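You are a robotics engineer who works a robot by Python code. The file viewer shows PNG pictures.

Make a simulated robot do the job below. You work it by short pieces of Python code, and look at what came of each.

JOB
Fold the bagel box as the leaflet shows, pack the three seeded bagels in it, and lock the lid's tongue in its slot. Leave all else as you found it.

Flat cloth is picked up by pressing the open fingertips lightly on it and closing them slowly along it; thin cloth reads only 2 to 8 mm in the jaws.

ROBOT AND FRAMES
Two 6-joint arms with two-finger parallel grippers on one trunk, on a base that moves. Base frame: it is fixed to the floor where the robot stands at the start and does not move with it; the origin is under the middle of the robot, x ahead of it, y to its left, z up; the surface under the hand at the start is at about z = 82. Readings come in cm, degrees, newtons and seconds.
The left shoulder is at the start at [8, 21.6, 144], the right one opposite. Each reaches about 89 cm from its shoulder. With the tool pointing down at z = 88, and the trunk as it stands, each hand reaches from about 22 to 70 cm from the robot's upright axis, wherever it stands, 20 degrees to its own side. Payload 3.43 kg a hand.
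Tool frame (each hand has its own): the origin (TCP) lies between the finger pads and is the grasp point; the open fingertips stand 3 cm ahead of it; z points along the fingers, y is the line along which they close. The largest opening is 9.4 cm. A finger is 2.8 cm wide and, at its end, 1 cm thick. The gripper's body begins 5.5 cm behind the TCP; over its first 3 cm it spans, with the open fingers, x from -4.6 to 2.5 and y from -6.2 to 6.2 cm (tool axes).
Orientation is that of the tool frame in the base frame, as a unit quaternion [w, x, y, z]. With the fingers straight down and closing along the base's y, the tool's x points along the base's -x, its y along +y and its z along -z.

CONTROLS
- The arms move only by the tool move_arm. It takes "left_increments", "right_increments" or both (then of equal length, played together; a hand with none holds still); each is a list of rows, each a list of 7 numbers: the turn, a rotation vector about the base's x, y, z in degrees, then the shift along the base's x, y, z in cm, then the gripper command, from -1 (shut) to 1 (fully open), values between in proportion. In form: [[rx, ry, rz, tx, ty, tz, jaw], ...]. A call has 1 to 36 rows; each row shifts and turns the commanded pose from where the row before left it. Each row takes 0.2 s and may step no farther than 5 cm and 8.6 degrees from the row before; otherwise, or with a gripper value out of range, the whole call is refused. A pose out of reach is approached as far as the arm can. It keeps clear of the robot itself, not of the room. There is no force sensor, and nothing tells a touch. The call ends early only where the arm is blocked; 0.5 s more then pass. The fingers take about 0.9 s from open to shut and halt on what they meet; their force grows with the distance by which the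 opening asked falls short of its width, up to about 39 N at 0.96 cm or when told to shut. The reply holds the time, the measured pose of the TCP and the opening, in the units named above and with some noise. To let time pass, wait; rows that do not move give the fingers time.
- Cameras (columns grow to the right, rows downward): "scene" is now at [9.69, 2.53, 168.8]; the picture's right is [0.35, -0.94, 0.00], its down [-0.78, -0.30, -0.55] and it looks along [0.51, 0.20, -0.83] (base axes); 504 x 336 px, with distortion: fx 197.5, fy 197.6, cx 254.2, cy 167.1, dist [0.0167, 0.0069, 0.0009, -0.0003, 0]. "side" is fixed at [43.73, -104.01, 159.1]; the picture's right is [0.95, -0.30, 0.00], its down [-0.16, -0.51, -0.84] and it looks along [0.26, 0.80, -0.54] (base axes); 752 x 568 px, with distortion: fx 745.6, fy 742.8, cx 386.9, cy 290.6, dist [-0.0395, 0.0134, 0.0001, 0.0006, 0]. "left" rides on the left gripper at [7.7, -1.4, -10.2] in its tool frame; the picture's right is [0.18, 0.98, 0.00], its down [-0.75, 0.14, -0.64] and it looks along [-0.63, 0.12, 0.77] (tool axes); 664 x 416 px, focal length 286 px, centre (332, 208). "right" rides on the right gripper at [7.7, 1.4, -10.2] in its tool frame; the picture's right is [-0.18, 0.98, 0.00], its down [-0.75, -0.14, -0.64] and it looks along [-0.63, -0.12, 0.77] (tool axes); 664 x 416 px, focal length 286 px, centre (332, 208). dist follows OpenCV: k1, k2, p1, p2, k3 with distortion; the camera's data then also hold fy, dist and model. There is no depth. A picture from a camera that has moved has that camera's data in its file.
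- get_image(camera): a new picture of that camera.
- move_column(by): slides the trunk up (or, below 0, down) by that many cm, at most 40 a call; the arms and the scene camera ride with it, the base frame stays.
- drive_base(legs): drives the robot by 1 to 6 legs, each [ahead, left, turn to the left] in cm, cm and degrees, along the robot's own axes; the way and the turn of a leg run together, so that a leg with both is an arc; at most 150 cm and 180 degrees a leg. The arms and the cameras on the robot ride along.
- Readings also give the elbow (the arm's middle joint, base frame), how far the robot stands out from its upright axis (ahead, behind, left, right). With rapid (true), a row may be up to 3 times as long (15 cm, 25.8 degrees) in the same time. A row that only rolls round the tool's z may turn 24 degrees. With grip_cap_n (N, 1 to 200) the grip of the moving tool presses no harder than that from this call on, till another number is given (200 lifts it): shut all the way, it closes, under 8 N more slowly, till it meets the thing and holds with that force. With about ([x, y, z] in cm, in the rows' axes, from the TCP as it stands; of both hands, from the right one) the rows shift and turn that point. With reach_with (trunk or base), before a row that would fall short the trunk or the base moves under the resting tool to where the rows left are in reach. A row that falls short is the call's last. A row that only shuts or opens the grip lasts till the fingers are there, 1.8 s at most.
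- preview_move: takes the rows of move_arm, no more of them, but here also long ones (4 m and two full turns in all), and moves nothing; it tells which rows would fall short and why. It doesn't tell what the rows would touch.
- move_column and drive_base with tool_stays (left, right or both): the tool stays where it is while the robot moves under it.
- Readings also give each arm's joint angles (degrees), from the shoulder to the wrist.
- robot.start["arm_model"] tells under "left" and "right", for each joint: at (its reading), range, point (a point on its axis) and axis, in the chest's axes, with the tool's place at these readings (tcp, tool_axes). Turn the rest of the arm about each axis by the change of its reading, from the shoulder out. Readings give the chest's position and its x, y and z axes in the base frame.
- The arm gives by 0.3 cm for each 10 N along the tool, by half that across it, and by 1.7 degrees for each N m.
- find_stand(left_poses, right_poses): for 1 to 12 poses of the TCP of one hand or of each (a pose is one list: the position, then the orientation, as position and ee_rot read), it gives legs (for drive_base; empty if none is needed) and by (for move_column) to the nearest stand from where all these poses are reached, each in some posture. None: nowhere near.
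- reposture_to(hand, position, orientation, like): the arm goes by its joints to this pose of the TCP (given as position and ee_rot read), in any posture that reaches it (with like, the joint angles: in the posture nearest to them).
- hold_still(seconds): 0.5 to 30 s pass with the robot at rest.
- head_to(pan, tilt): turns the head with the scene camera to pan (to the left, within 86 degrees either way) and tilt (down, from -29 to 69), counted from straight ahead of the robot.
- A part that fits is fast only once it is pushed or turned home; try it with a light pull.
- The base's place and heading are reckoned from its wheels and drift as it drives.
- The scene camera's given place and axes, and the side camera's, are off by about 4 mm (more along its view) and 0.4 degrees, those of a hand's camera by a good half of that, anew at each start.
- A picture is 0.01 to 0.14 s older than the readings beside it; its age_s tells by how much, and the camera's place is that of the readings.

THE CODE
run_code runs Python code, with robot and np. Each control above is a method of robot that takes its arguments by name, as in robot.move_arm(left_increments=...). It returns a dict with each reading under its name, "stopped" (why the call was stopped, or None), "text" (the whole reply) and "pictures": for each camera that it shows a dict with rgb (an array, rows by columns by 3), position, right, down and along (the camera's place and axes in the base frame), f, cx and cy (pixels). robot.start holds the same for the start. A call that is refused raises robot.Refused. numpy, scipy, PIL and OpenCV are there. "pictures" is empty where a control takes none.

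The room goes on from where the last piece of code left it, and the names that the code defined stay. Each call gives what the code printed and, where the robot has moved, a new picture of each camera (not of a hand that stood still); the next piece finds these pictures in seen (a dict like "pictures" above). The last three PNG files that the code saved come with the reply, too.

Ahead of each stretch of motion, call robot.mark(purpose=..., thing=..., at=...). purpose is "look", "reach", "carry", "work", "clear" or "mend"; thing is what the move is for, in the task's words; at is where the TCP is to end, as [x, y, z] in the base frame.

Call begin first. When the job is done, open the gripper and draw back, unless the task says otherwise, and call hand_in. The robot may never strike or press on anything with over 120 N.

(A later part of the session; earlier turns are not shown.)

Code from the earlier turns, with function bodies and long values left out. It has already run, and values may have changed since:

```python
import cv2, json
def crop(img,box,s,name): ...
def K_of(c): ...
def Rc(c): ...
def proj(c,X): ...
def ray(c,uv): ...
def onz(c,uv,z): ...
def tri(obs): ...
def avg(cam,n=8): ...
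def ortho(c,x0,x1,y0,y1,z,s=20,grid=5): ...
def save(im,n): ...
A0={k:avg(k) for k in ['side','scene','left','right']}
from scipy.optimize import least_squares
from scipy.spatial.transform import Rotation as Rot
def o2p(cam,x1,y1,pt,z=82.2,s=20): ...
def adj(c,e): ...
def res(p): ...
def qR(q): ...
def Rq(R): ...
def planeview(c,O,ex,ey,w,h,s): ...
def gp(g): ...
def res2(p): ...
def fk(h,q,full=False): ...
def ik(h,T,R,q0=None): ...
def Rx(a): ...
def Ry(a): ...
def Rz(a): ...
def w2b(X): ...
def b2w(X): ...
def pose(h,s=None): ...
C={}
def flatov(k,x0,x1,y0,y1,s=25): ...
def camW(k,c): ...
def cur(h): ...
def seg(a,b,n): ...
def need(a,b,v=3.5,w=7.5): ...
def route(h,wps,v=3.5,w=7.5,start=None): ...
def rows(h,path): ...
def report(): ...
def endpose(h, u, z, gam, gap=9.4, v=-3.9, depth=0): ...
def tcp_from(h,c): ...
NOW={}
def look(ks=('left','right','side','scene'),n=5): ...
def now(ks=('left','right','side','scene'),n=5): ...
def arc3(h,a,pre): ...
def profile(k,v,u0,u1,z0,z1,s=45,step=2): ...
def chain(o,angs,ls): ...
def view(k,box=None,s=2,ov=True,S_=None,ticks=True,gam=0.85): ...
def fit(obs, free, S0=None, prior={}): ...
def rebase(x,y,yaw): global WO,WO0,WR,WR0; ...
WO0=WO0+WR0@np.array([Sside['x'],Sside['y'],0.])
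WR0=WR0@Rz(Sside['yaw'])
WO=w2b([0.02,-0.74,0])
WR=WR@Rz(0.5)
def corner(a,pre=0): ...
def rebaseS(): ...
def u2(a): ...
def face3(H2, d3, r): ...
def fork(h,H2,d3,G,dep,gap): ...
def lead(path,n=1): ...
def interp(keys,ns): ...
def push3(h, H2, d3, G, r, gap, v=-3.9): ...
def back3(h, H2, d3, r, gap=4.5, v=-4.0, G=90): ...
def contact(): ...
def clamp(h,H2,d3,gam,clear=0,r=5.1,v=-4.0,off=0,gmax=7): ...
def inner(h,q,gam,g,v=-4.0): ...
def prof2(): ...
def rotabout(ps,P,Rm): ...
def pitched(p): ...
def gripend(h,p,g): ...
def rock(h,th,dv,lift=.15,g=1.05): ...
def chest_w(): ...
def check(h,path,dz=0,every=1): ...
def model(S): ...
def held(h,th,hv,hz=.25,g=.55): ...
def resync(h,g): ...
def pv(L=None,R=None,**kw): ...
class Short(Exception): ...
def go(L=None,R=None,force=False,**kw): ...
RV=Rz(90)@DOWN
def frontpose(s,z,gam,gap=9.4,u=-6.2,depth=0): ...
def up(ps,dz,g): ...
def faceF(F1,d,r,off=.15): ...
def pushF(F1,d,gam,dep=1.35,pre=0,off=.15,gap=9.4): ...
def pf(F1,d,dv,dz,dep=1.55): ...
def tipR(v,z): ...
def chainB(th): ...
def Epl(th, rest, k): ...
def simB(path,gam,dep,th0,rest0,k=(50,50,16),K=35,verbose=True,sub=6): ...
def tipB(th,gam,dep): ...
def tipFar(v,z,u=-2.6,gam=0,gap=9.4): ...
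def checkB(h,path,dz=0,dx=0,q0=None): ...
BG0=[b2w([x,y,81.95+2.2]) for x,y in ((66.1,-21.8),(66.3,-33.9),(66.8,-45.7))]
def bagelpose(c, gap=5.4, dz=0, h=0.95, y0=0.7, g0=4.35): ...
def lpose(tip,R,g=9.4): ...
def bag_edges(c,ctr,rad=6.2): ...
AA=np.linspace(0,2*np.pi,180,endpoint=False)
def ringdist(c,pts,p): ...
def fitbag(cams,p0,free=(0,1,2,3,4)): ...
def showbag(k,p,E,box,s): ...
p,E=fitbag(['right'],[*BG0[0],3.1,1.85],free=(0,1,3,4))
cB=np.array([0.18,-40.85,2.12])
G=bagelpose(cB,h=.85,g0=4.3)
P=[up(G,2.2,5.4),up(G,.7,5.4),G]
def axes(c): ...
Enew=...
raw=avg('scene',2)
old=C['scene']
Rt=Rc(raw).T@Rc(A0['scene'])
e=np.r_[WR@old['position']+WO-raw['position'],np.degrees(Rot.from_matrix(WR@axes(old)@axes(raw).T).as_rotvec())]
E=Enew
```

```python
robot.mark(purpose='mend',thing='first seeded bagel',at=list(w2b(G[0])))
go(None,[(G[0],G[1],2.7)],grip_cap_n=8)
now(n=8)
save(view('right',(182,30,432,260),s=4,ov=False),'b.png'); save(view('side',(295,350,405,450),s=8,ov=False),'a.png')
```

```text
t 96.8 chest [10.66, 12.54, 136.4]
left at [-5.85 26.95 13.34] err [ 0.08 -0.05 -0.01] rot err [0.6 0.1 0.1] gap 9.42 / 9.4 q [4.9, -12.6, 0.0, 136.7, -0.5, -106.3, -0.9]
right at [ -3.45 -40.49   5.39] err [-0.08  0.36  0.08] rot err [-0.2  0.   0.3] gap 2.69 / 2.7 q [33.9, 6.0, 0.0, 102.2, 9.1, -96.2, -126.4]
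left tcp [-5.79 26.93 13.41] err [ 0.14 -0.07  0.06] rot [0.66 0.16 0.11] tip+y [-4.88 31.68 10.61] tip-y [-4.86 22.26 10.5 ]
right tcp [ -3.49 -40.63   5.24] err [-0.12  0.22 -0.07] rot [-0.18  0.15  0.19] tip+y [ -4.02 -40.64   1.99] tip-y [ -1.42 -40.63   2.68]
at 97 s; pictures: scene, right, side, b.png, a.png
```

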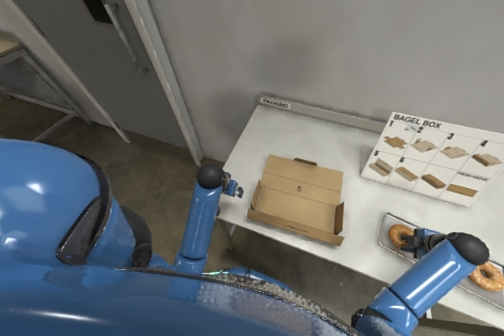

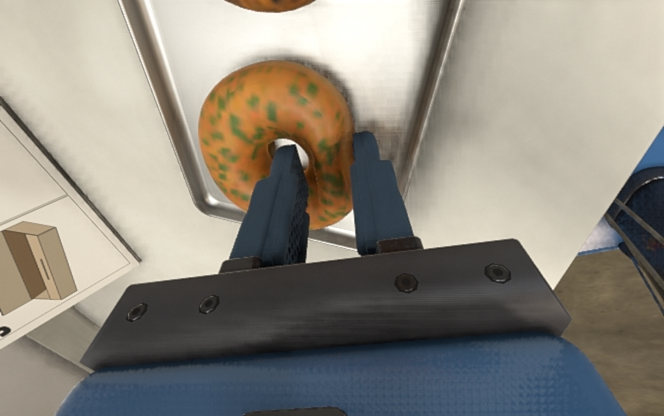

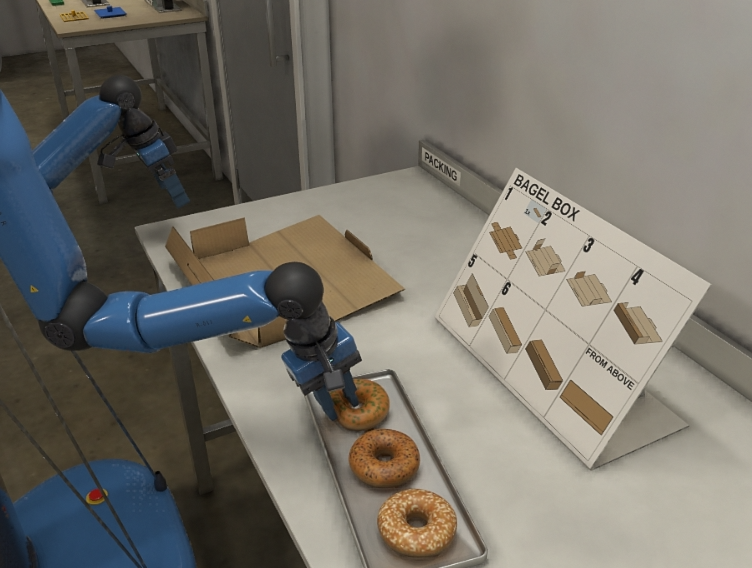

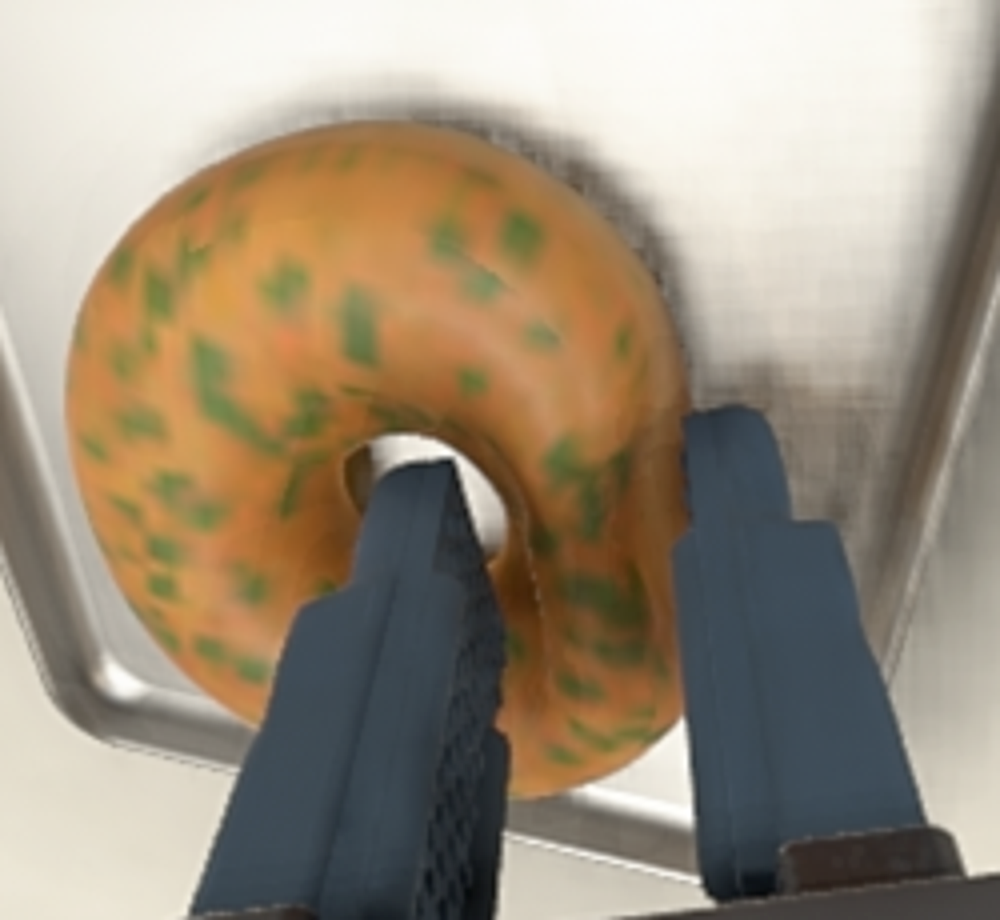

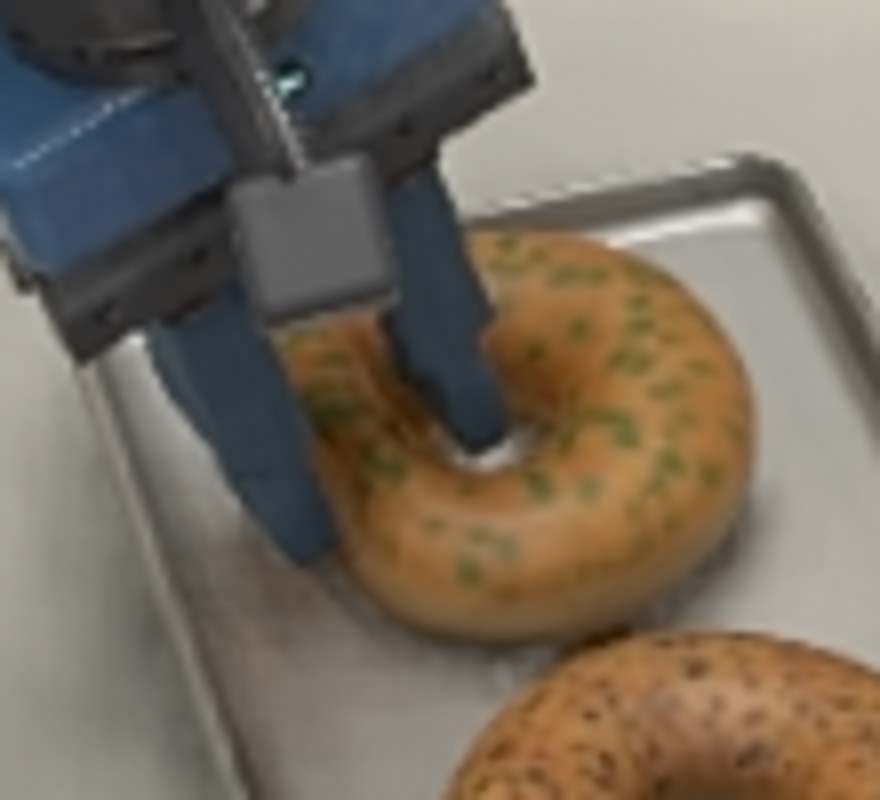

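```python
before=view('right',(182,30,432,260),s=4,ov=False)
ST=robot.hold_still(seconds=4)
now(n=8); print(ST['right_finger_gap'])
after=view('right',(182,30,432,260),s=4,ov=False)
save(after,'b.png'); save(view('side',(295,350,405,450),s=8,ov=False),'a.png'); save(np.clip(128+3*(after.astype(int)-before),0,255).astype(np.uint8),'c.png')
```

```text
left tcp [-5.78 26.94 13.41] err [ 0.15 -0.06  0.06] rot [0.66 0.17 0.12] tip+y [-4.87 31.69 10.61] tip-y [-4.85 22.27 10.5 ]
right tcp [ -3.48 -40.62   5.23] err [-0.1   0.23 -0.08] rot [-0.19  0.17  0.17] tip+y [ -4.01 -40.64   1.99] tip-y [ -1.41 -40.63   2.68]
2.69
at 101 s; pictures: scene, side, b.png, a.png, c.png
```

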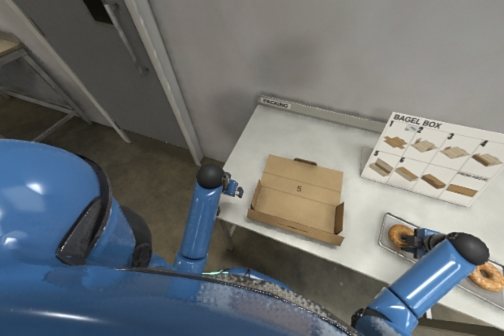

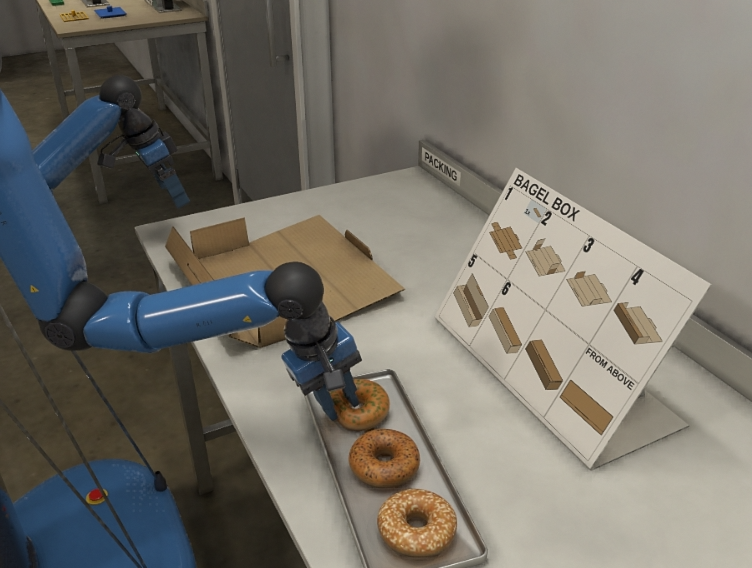

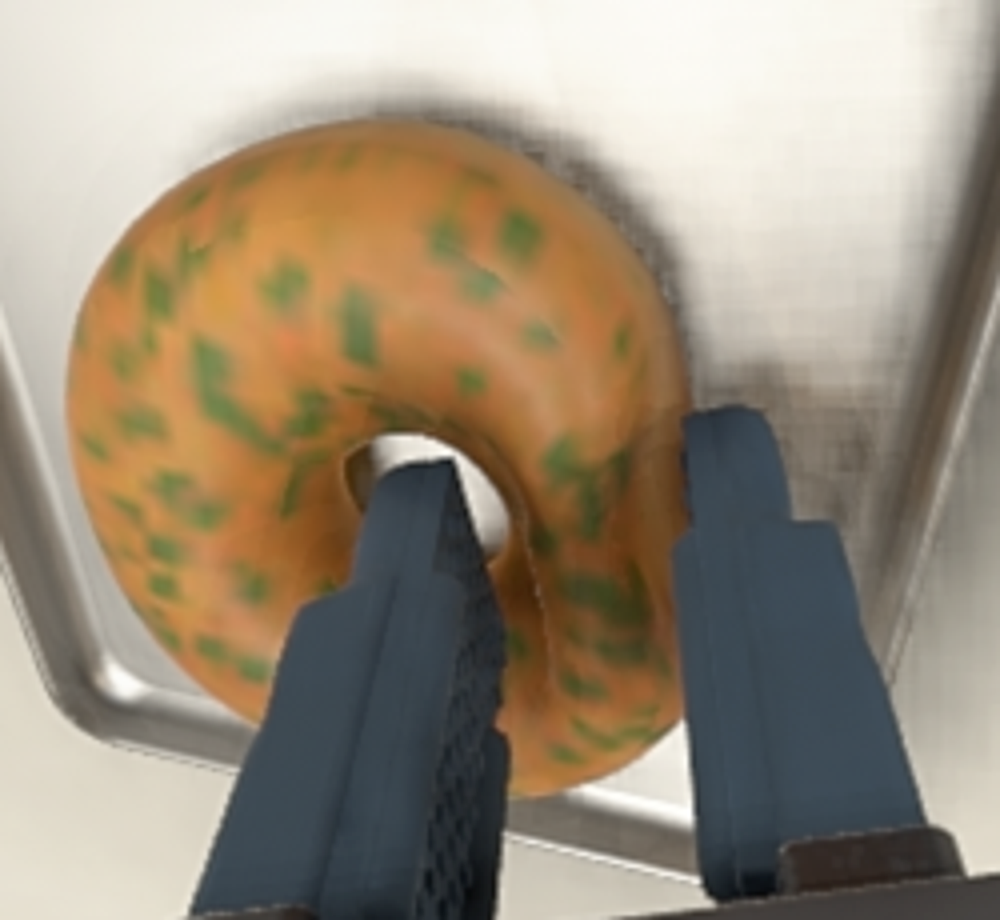

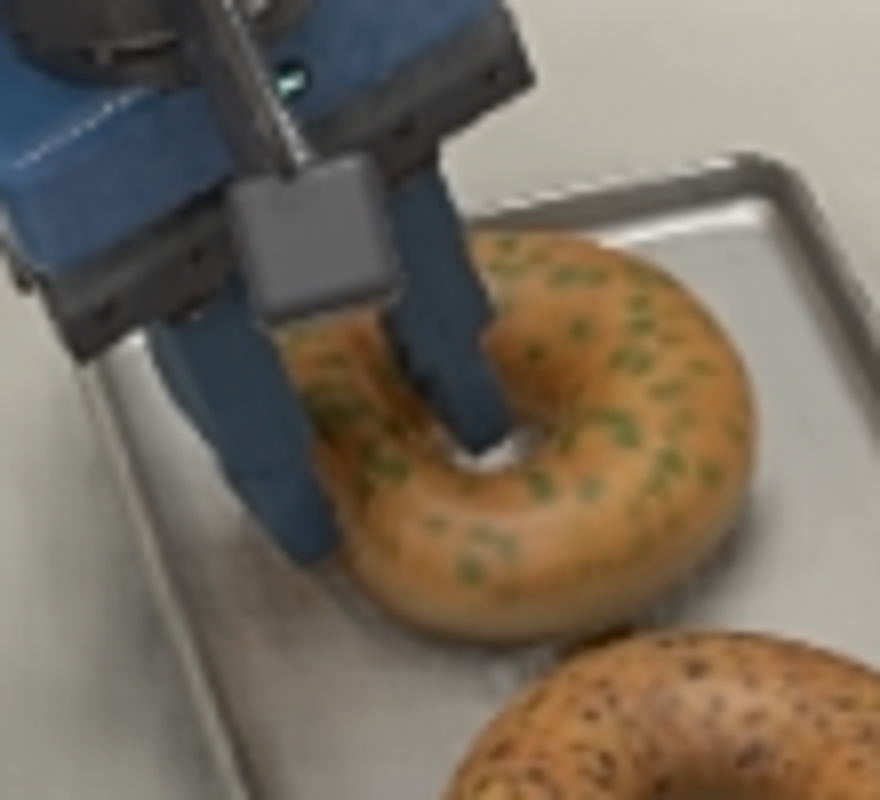

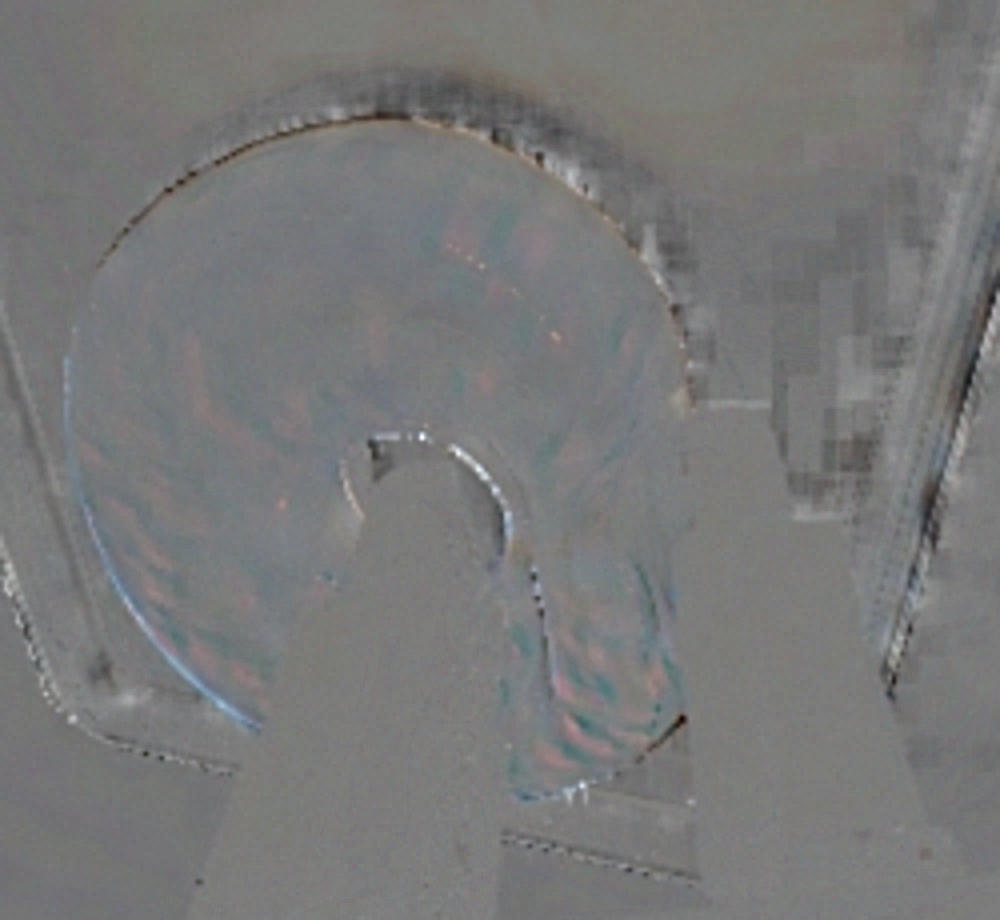

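```python
robot.mark(purpose='reach',thing='first seeded bagel',at=list(w2b(G[0])))
go(None,[(G[0],G[1],1.7)],grip_cap_n=4)
g1=ST['right_finger_gap']
robot.mark(purpose='carry',thing='first seeded bagel',at=list(w2b(bagelpose([.3,11,2.05])[0])))
go(None,[up(G,.6,1.7),up(G,1.6,1.7),up(G,2.8,1.7)])
now(n=8)
save(view('right',(182,30,432,260),s=4,ov=False),'b.png'); save(view('side',(295,335,405,450),s=8,ov=False),'a.png')
```

```text
t 102.5 chest [10.68, 12.57, 136.4]
left at [-5.83 26.97 13.33] err [ 0.1  -0.03 -0.02] rot err [0.6 0.1 0.1] gap 9.42 / 9.4 q [4.9, -12.6, 0.0, 136.7, -0.5, -106.3, -0.9]
right at [ -3.39 -40.51   5.38] err [-0.02  0.34  0.07] rot err [-0.  -0.1  0.1] gap 1.81 / 1.7 q [34.0, 6.1, 0.0, 102.1, 9.3, -96.2, -126.2]
t 103.6 chest [10.68, 12.56, 136.4]
left at [-5.83 26.97 13.34] err [ 0.1  -0.03 -0.01] rot err [0.6 0.1 0.1] gap 9.42 / 9.4 q [4.9, -12.6, 0.0, 136.7, -0.5, -106.3, -0.9]
right at [ -3.44 -40.56   8.1 ] err [-0.06  0.29 -0.01] rot err [0.  0.2 0.1] gap 1.72 / 1.7 q [34.2, 7.2, 0.0, 106.0, 9.4, -101.4, -125.5]
left tcp [-5.76 26.94 13.41] err [ 0.16 -0.06  0.05] rot [0.66 0.18 0.12] tip+y [-4.86 31.68 10.61] tip-y [-4.84 22.26 10.5 ]
right tcp [ -3.58 -40.64   7.97] err [-0.21  0.21 -0.14] rot [ 0.38  0.34 -0.02] tip+y [ -3.66 -40.62   4.85] tip-y [ -1.99 -40.62   5.29]
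at 104 s; pictures: scene, right, side, b.png, a.png
```

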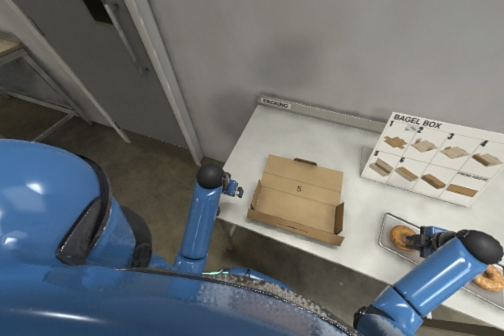

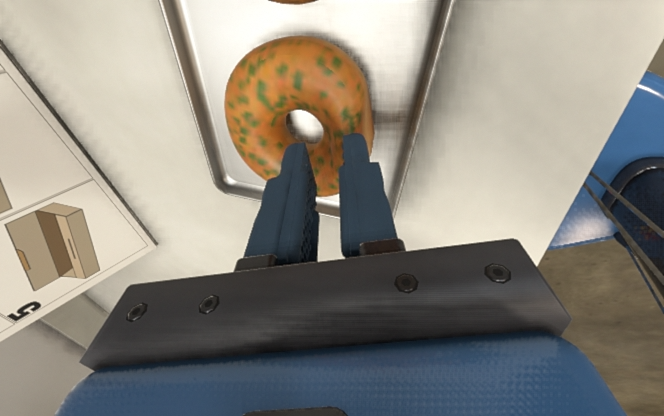

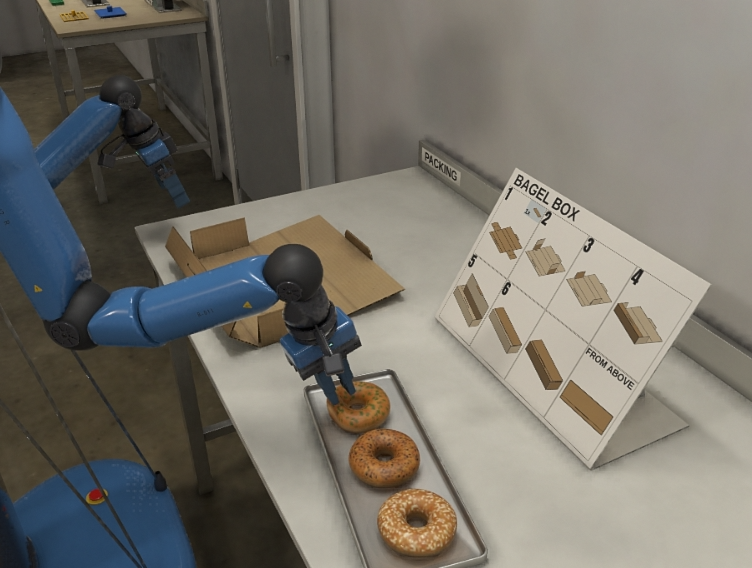

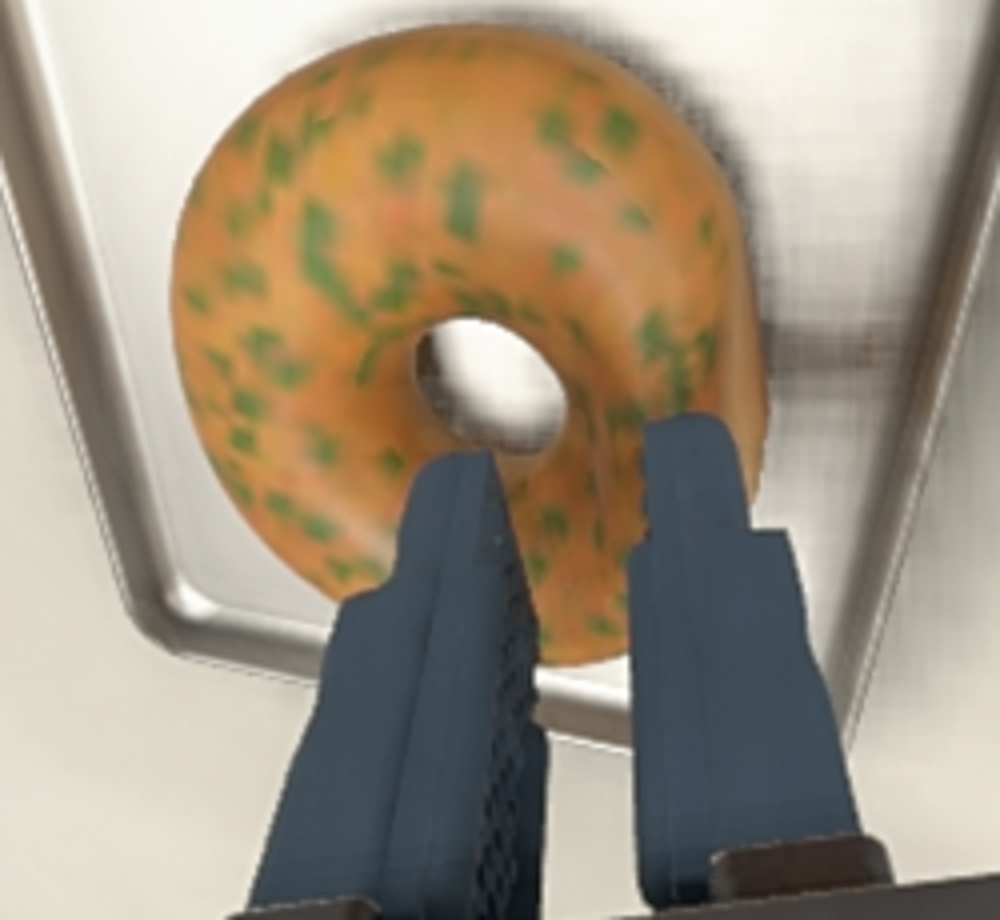

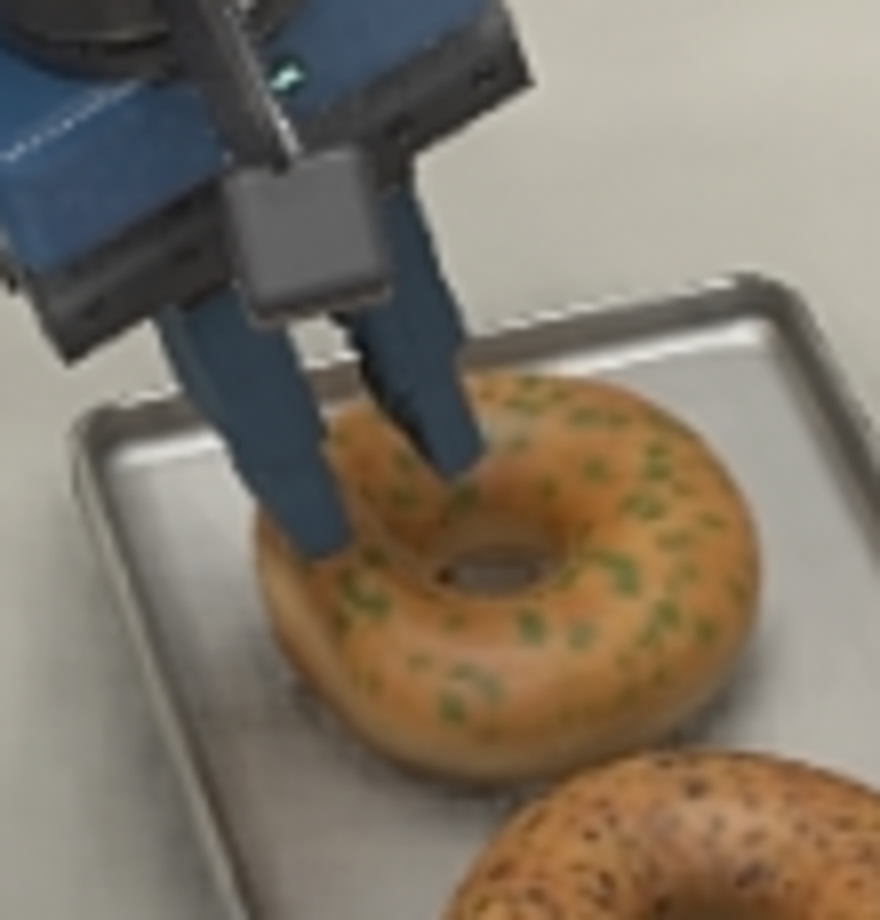

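```python
c=C['right']; off=NOW['right'][0]-cur('right')[0]; print('off',off.round(2))
pts=bag_edges(c,[0.1,-40.6,2.0])
X=onz(c,pts,1.9)-[off[0],off[1],0]
im=np.full((700,700,3),255,np.uint8); cx,cy=0.2,-40.85
tp=lambda v,u:(int(350-(u-cy)*55),int(350-(v-cx)*55))
for k in range(-6,7):
    cv2.line(im,tp(cx+k,cy-7),tp(cx+k,cy+7),(225,225,225),1); cv2.line(im,tp(cx-7,cy+k),tp(cx+7,cy+k),(225,225,225),1)
for r in (1.3,4.86): cv2.circle(im,tp(cx,cy),int(r*55),(0,160,255),1)
for q in X: cv2.circle(im,tp(q[0],q[1]),2,(200,0,0),-1)
save(im,'a.png')
pb,Eb=fitbag(['right'],[0.1,-40.6,1.95,3.09,1.78],free=(0,1))
save(showbag('right',pb,Eb,(200,0,470,230),4),'b.png')
hole=X[np.linalg.norm(X[:,:2]-[cx,cy],axis=1)<2.4]; print(hole[:,:2].min(0),hole[:,:2].max(0),hole[:,:2].mean(0)); print(X[:,:2].min(0),X[:,:2].max(0))
```

```text
off [-0.21  0.21 -0.14]
[ -0.41 -41.08   1.95   3.09   1.78] n 446 inl 0.54
[ -1.45213194 -42.4723949 ] [  1.86850436 -38.54339518] [ 5.45571891e-04 -4.08302381e+01]
[ -4.48735867 -46.11132942] [  5.26384234 -35.90530935]
at 104 s; pictures: a.png, b.png
```

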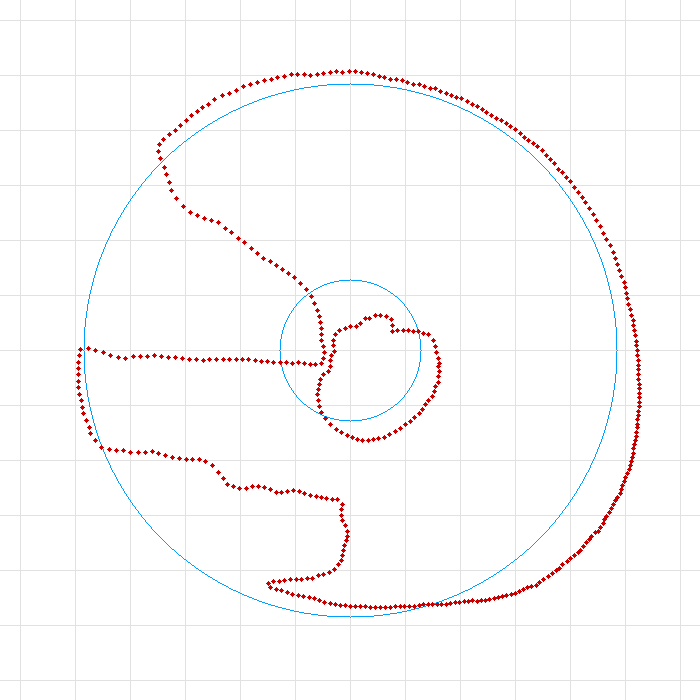

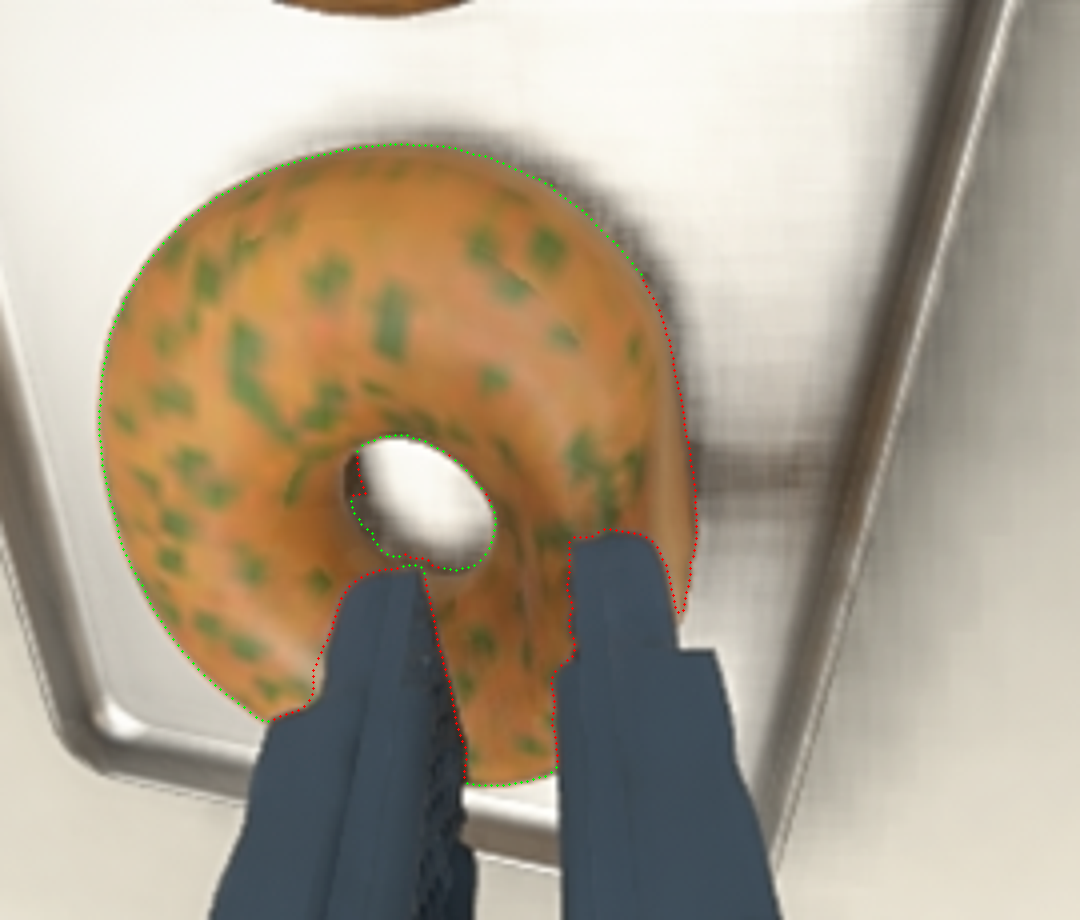

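```python
R5=Ry(-5)@RV
def deep(c,gap,ztip=1.3,ymid=2.64,R=R5,back=0):
    # c: bagel centre (v,u); pads' mid-plane ymid from it at the equator; inner fingertip at ztip
    z=R@[0,0,1]; y=R@[0,1,0]; m=np.array([c[0]-ymid,c[1],2.1])
    t=(ztip-(m-1.8*y)[2])/z[2]
    return (m+(t-3-back)*z,R,gap)
cB=[-0.2,-41.29]; G=deep(cB,4.6)
print(G[0],G[0]+R5@[0,-2.3,3],G[0]+R5@[0,2.3,3])
x,R,g=cur('right')
P=[((x+deep(cB,4.6,back=3.8)[0])/2+[0,0,.15],Ry(-10)@RV,4.6),deep(cB,4.6,back=3.7),deep(cB,4.6,back=3.4),deep(cB,4.6,back=2.2),deep(cB,4.6,back=1.0),G]
robot.mark(purpose='mend',thing='first seeded bagel',at=list(w2b(G[0])))
go(None,P,grip_cap_n=30)
now(n=6); save(view('right',(182,30,432,260),s=4,ov=False),'c.png')
```

```text
[ -3.01775105 -41.29         4.13170376] [ -0.46503601 -41.29         1.34357787] [ -5.04753162 -41.29         0.94266145]
t 105.7 chest [10.44, 12.76, 136.47]
left at [-5.9  27.03 13.56] err [0.03 0.03 0.21] rot err [ 0.6 -0.   0.1] gap 9.42 / 9.4 q [4.9, -12.6, 0.0, 136.7, -0.4, -106.2, -0.9]
right at [ -3.16 -41.23   4.76] err [-0.14  0.06  0.63] rot err [-0.3 -0.7  0. ] gap 4.62 / 4.6 q [31.6, 10.9, 0.0, 95.4, 3.1, -101.7, -125.0]
left tcp [-5.68 27.01 13.47] err [0.25 0.01 0.11] rot [0.69 0.09 0.12] tip+y [-4.77 31.76 10.67] tip-y [-4.75 22.34 10.55]
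right tcp [ -3.22 -41.15   4.47] err [-0.2   0.14  0.34] rot [-0.19 -0.66  0.11] tip+y [ -5.22 -41.17   1.26] tip-y [ -0.62 -41.16   1.71]
at 106 s; pictures: scene, right, side, c.png
```

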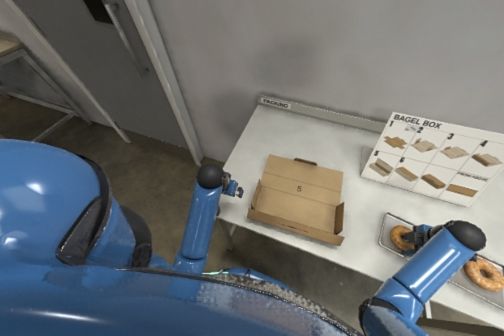

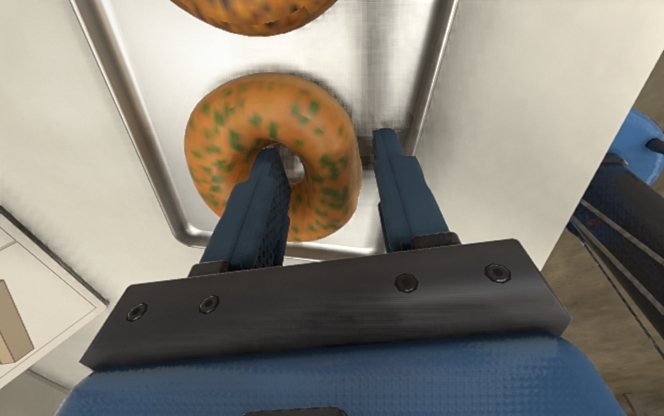

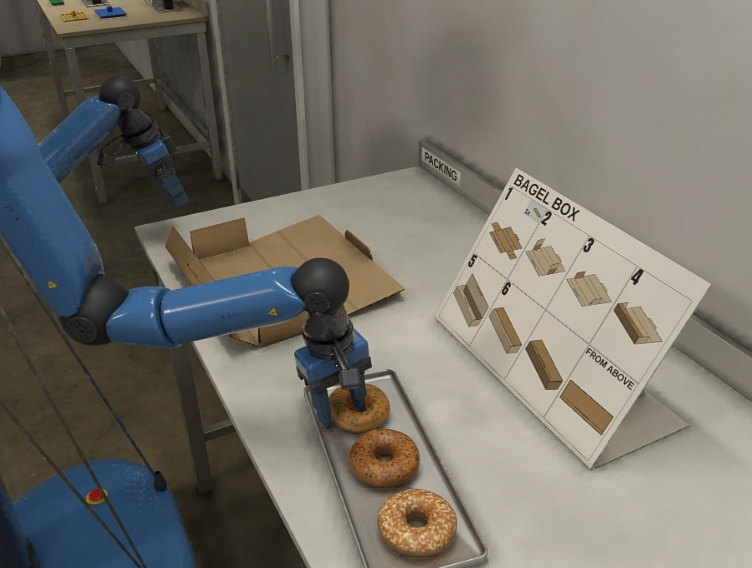

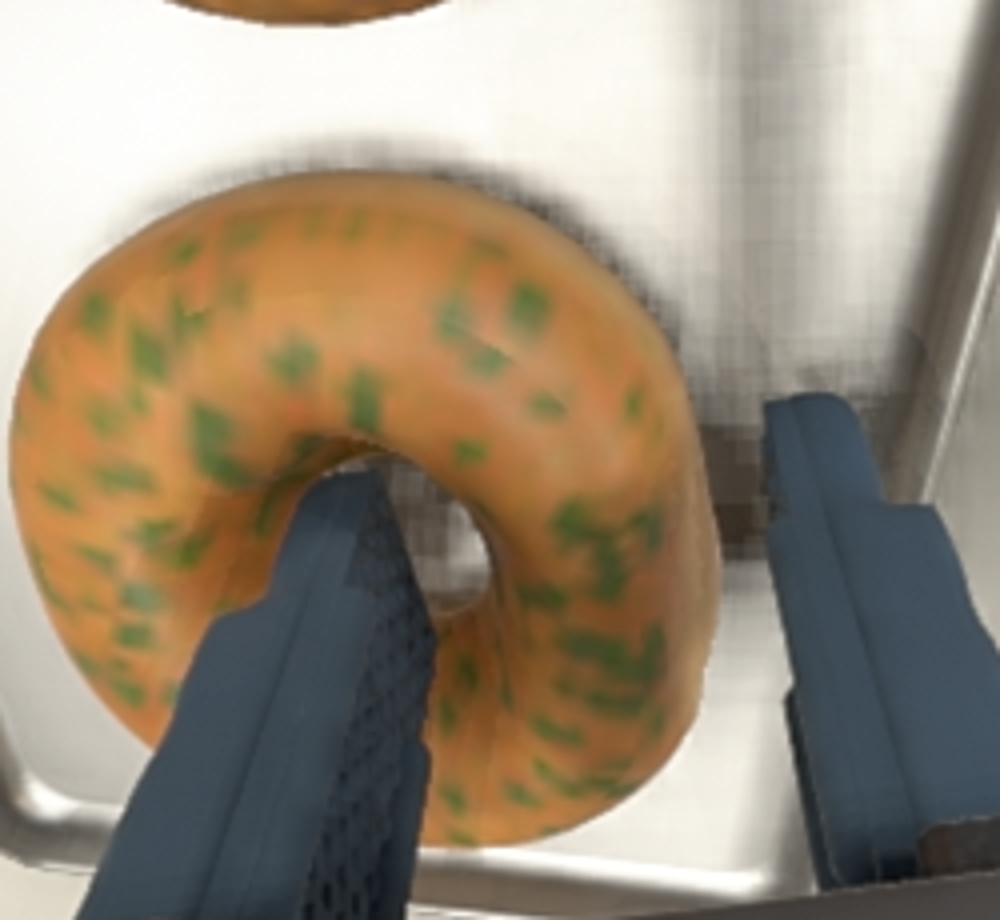

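```python
G=deep(cB,4.6,back=.6)
robot.mark(purpose='reach',thing='first seeded bagel',at=list(w2b(G[0])))
go(None,[G,(G[0],G[1],2.5)],grip_cap_n=4)
now(n=6); save(view('right',(182,30,432,260),s=4,ov=False),'c.png'); save(view('side',(295,335,405,450),s=8,ov=False),'a.png')
```

```text
t 107.8 chest [10.7, 12.71, 136.34]
left at [-5.85 26.95 13.53] err [ 0.08 -0.05  0.18] rot err [0.6 0.1 0.1] gap 9.42 / 9.4 q [4.9, -12.6, 0.0, 136.7, -0.5, -106.3, -0.9]
right at [ -3.14 -41.14   5.03] err [-0.07  0.15  0.3 ] rot err [-0.2 -0.4  0.1] gap 3.22 / 2.5 q [31.4, 11.2, 0.0, 96.0, 3.0, -102.6, -124.9]
left tcp [-5.7  27.09 13.37] err [0.23 0.09 0.02] rot [0.71 0.16 0.23] tip+y [-4.8  31.84 10.57] tip-y [-4.76 22.42 10.46]
right tcp [ -3.16 -41.22   4.89] err [-0.09  0.07  0.17] rot [-0.15 -0.36  0.15] tip+y [ -4.48 -41.23   1.76] tip-y [ -1.28 -41.22   2.06]
at 108 s; pictures: scene, right, side, c.png, a.png
```

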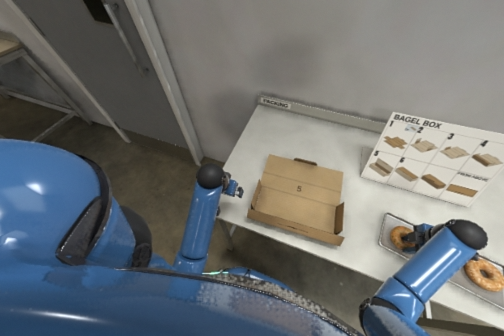

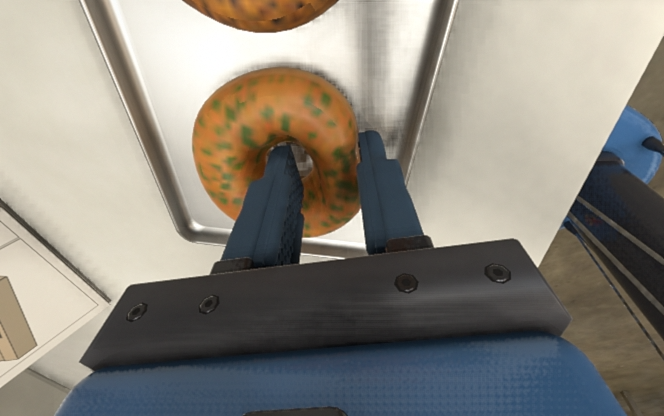

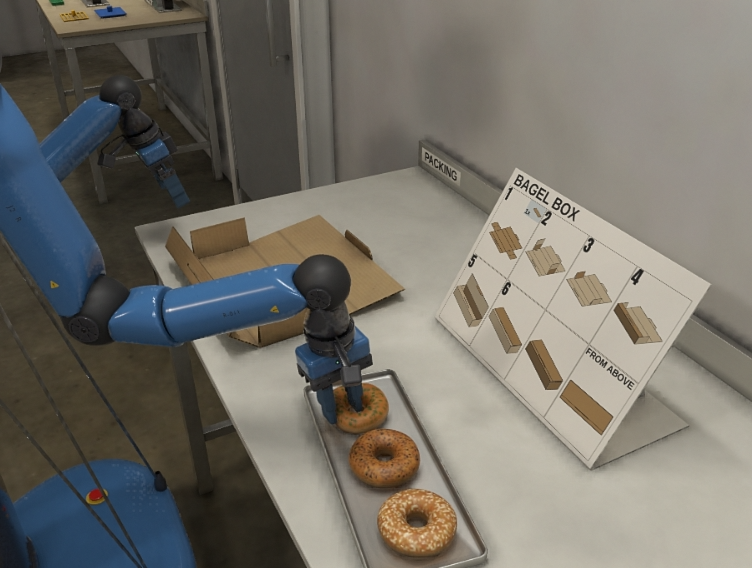

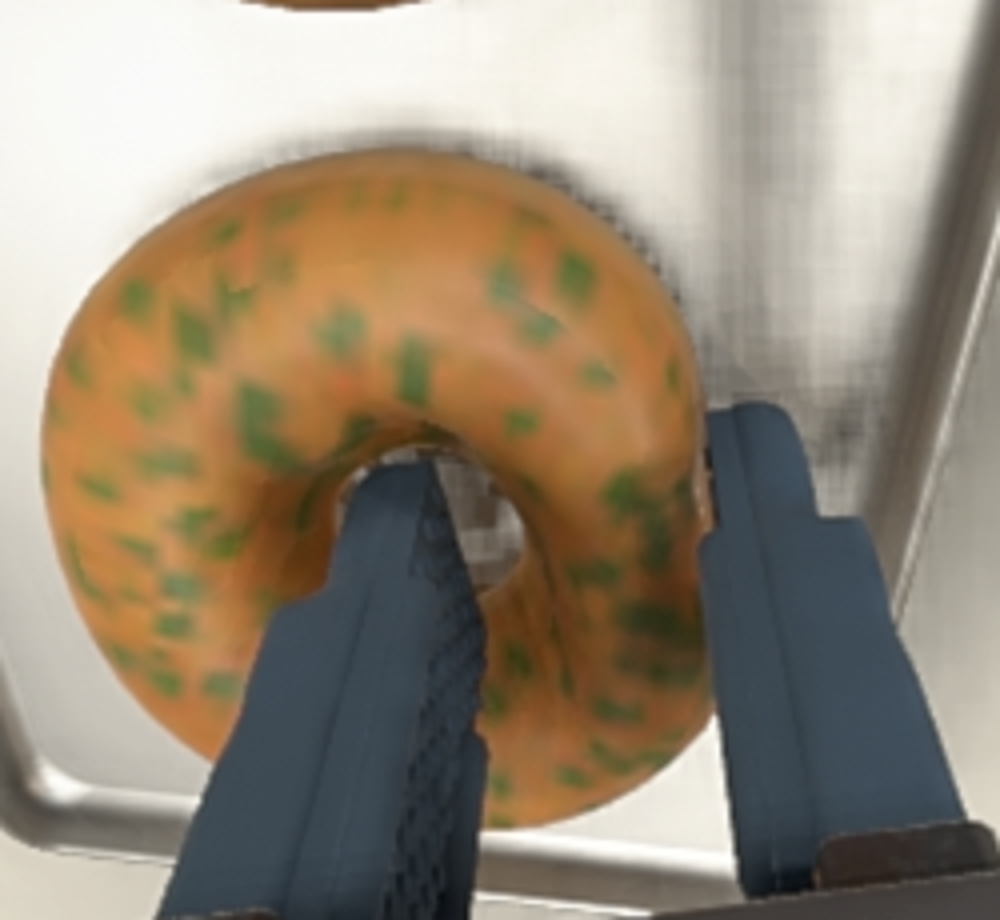

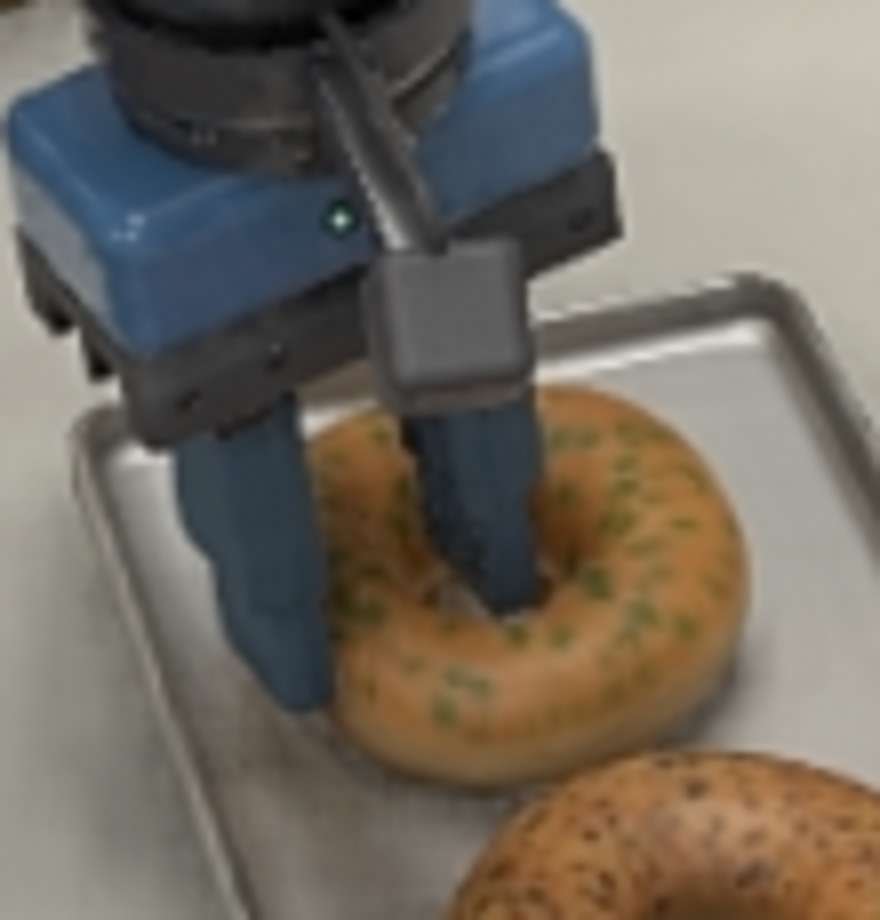

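```python
robot.mark(purpose='carry',thing='first seeded bagel',at=list(w2b(deep([.3,11],4)[0])))
go(None,[up(G,.3,2.2),up(G,.5,2.2),up(G,.7,2.2),up(G,1.3,2.2),up(G,2.3,2.2)],grip_cap_n=4.5)
now(n=6); save(view('right',(182,30,432,260),s=4,ov=False),'c.png'); save(view('side',(295,335,405,450),s=8,ov=False),'a.png')
```

```text
t 109.4 chest [10.8, 12.56, 136.35]
left at [-5.83 26.9  13.55] err [ 0.1 -0.1  0.2] rot err [0.6 0.1 0.1] gap 9.42 / 9.4 q [4.9, -12.6, 0.0, 136.7, -0.5, -106.3, -0.9]
right at [ -3.09 -41.21   7.1 ] err [-0.02  0.08  0.07] rot err [-0.1  0.2  0.1] gap 2.46 / 2.2 q [31.3, 12.1, 0.0, 98.5, 2.8, -106.7, -124.7]
left tcp [-5.68 27.06 13.38] err [0.25 0.06 0.03] rot [0.74 0.16 0.23] tip+y [-4.78 31.81 10.59] tip-y [-4.74 22.39 10.47]
right tcp [ -3.16 -41.14   6.86] err [-0.09  0.15 -0.17] rot [0.05 0.26 0.17] tip+y [ -4.13 -41.14   3.77] tip-y [ -1.68 -41.13   3.97]
at 110 s; pictures: scene, right, side, c.png, a.png
```

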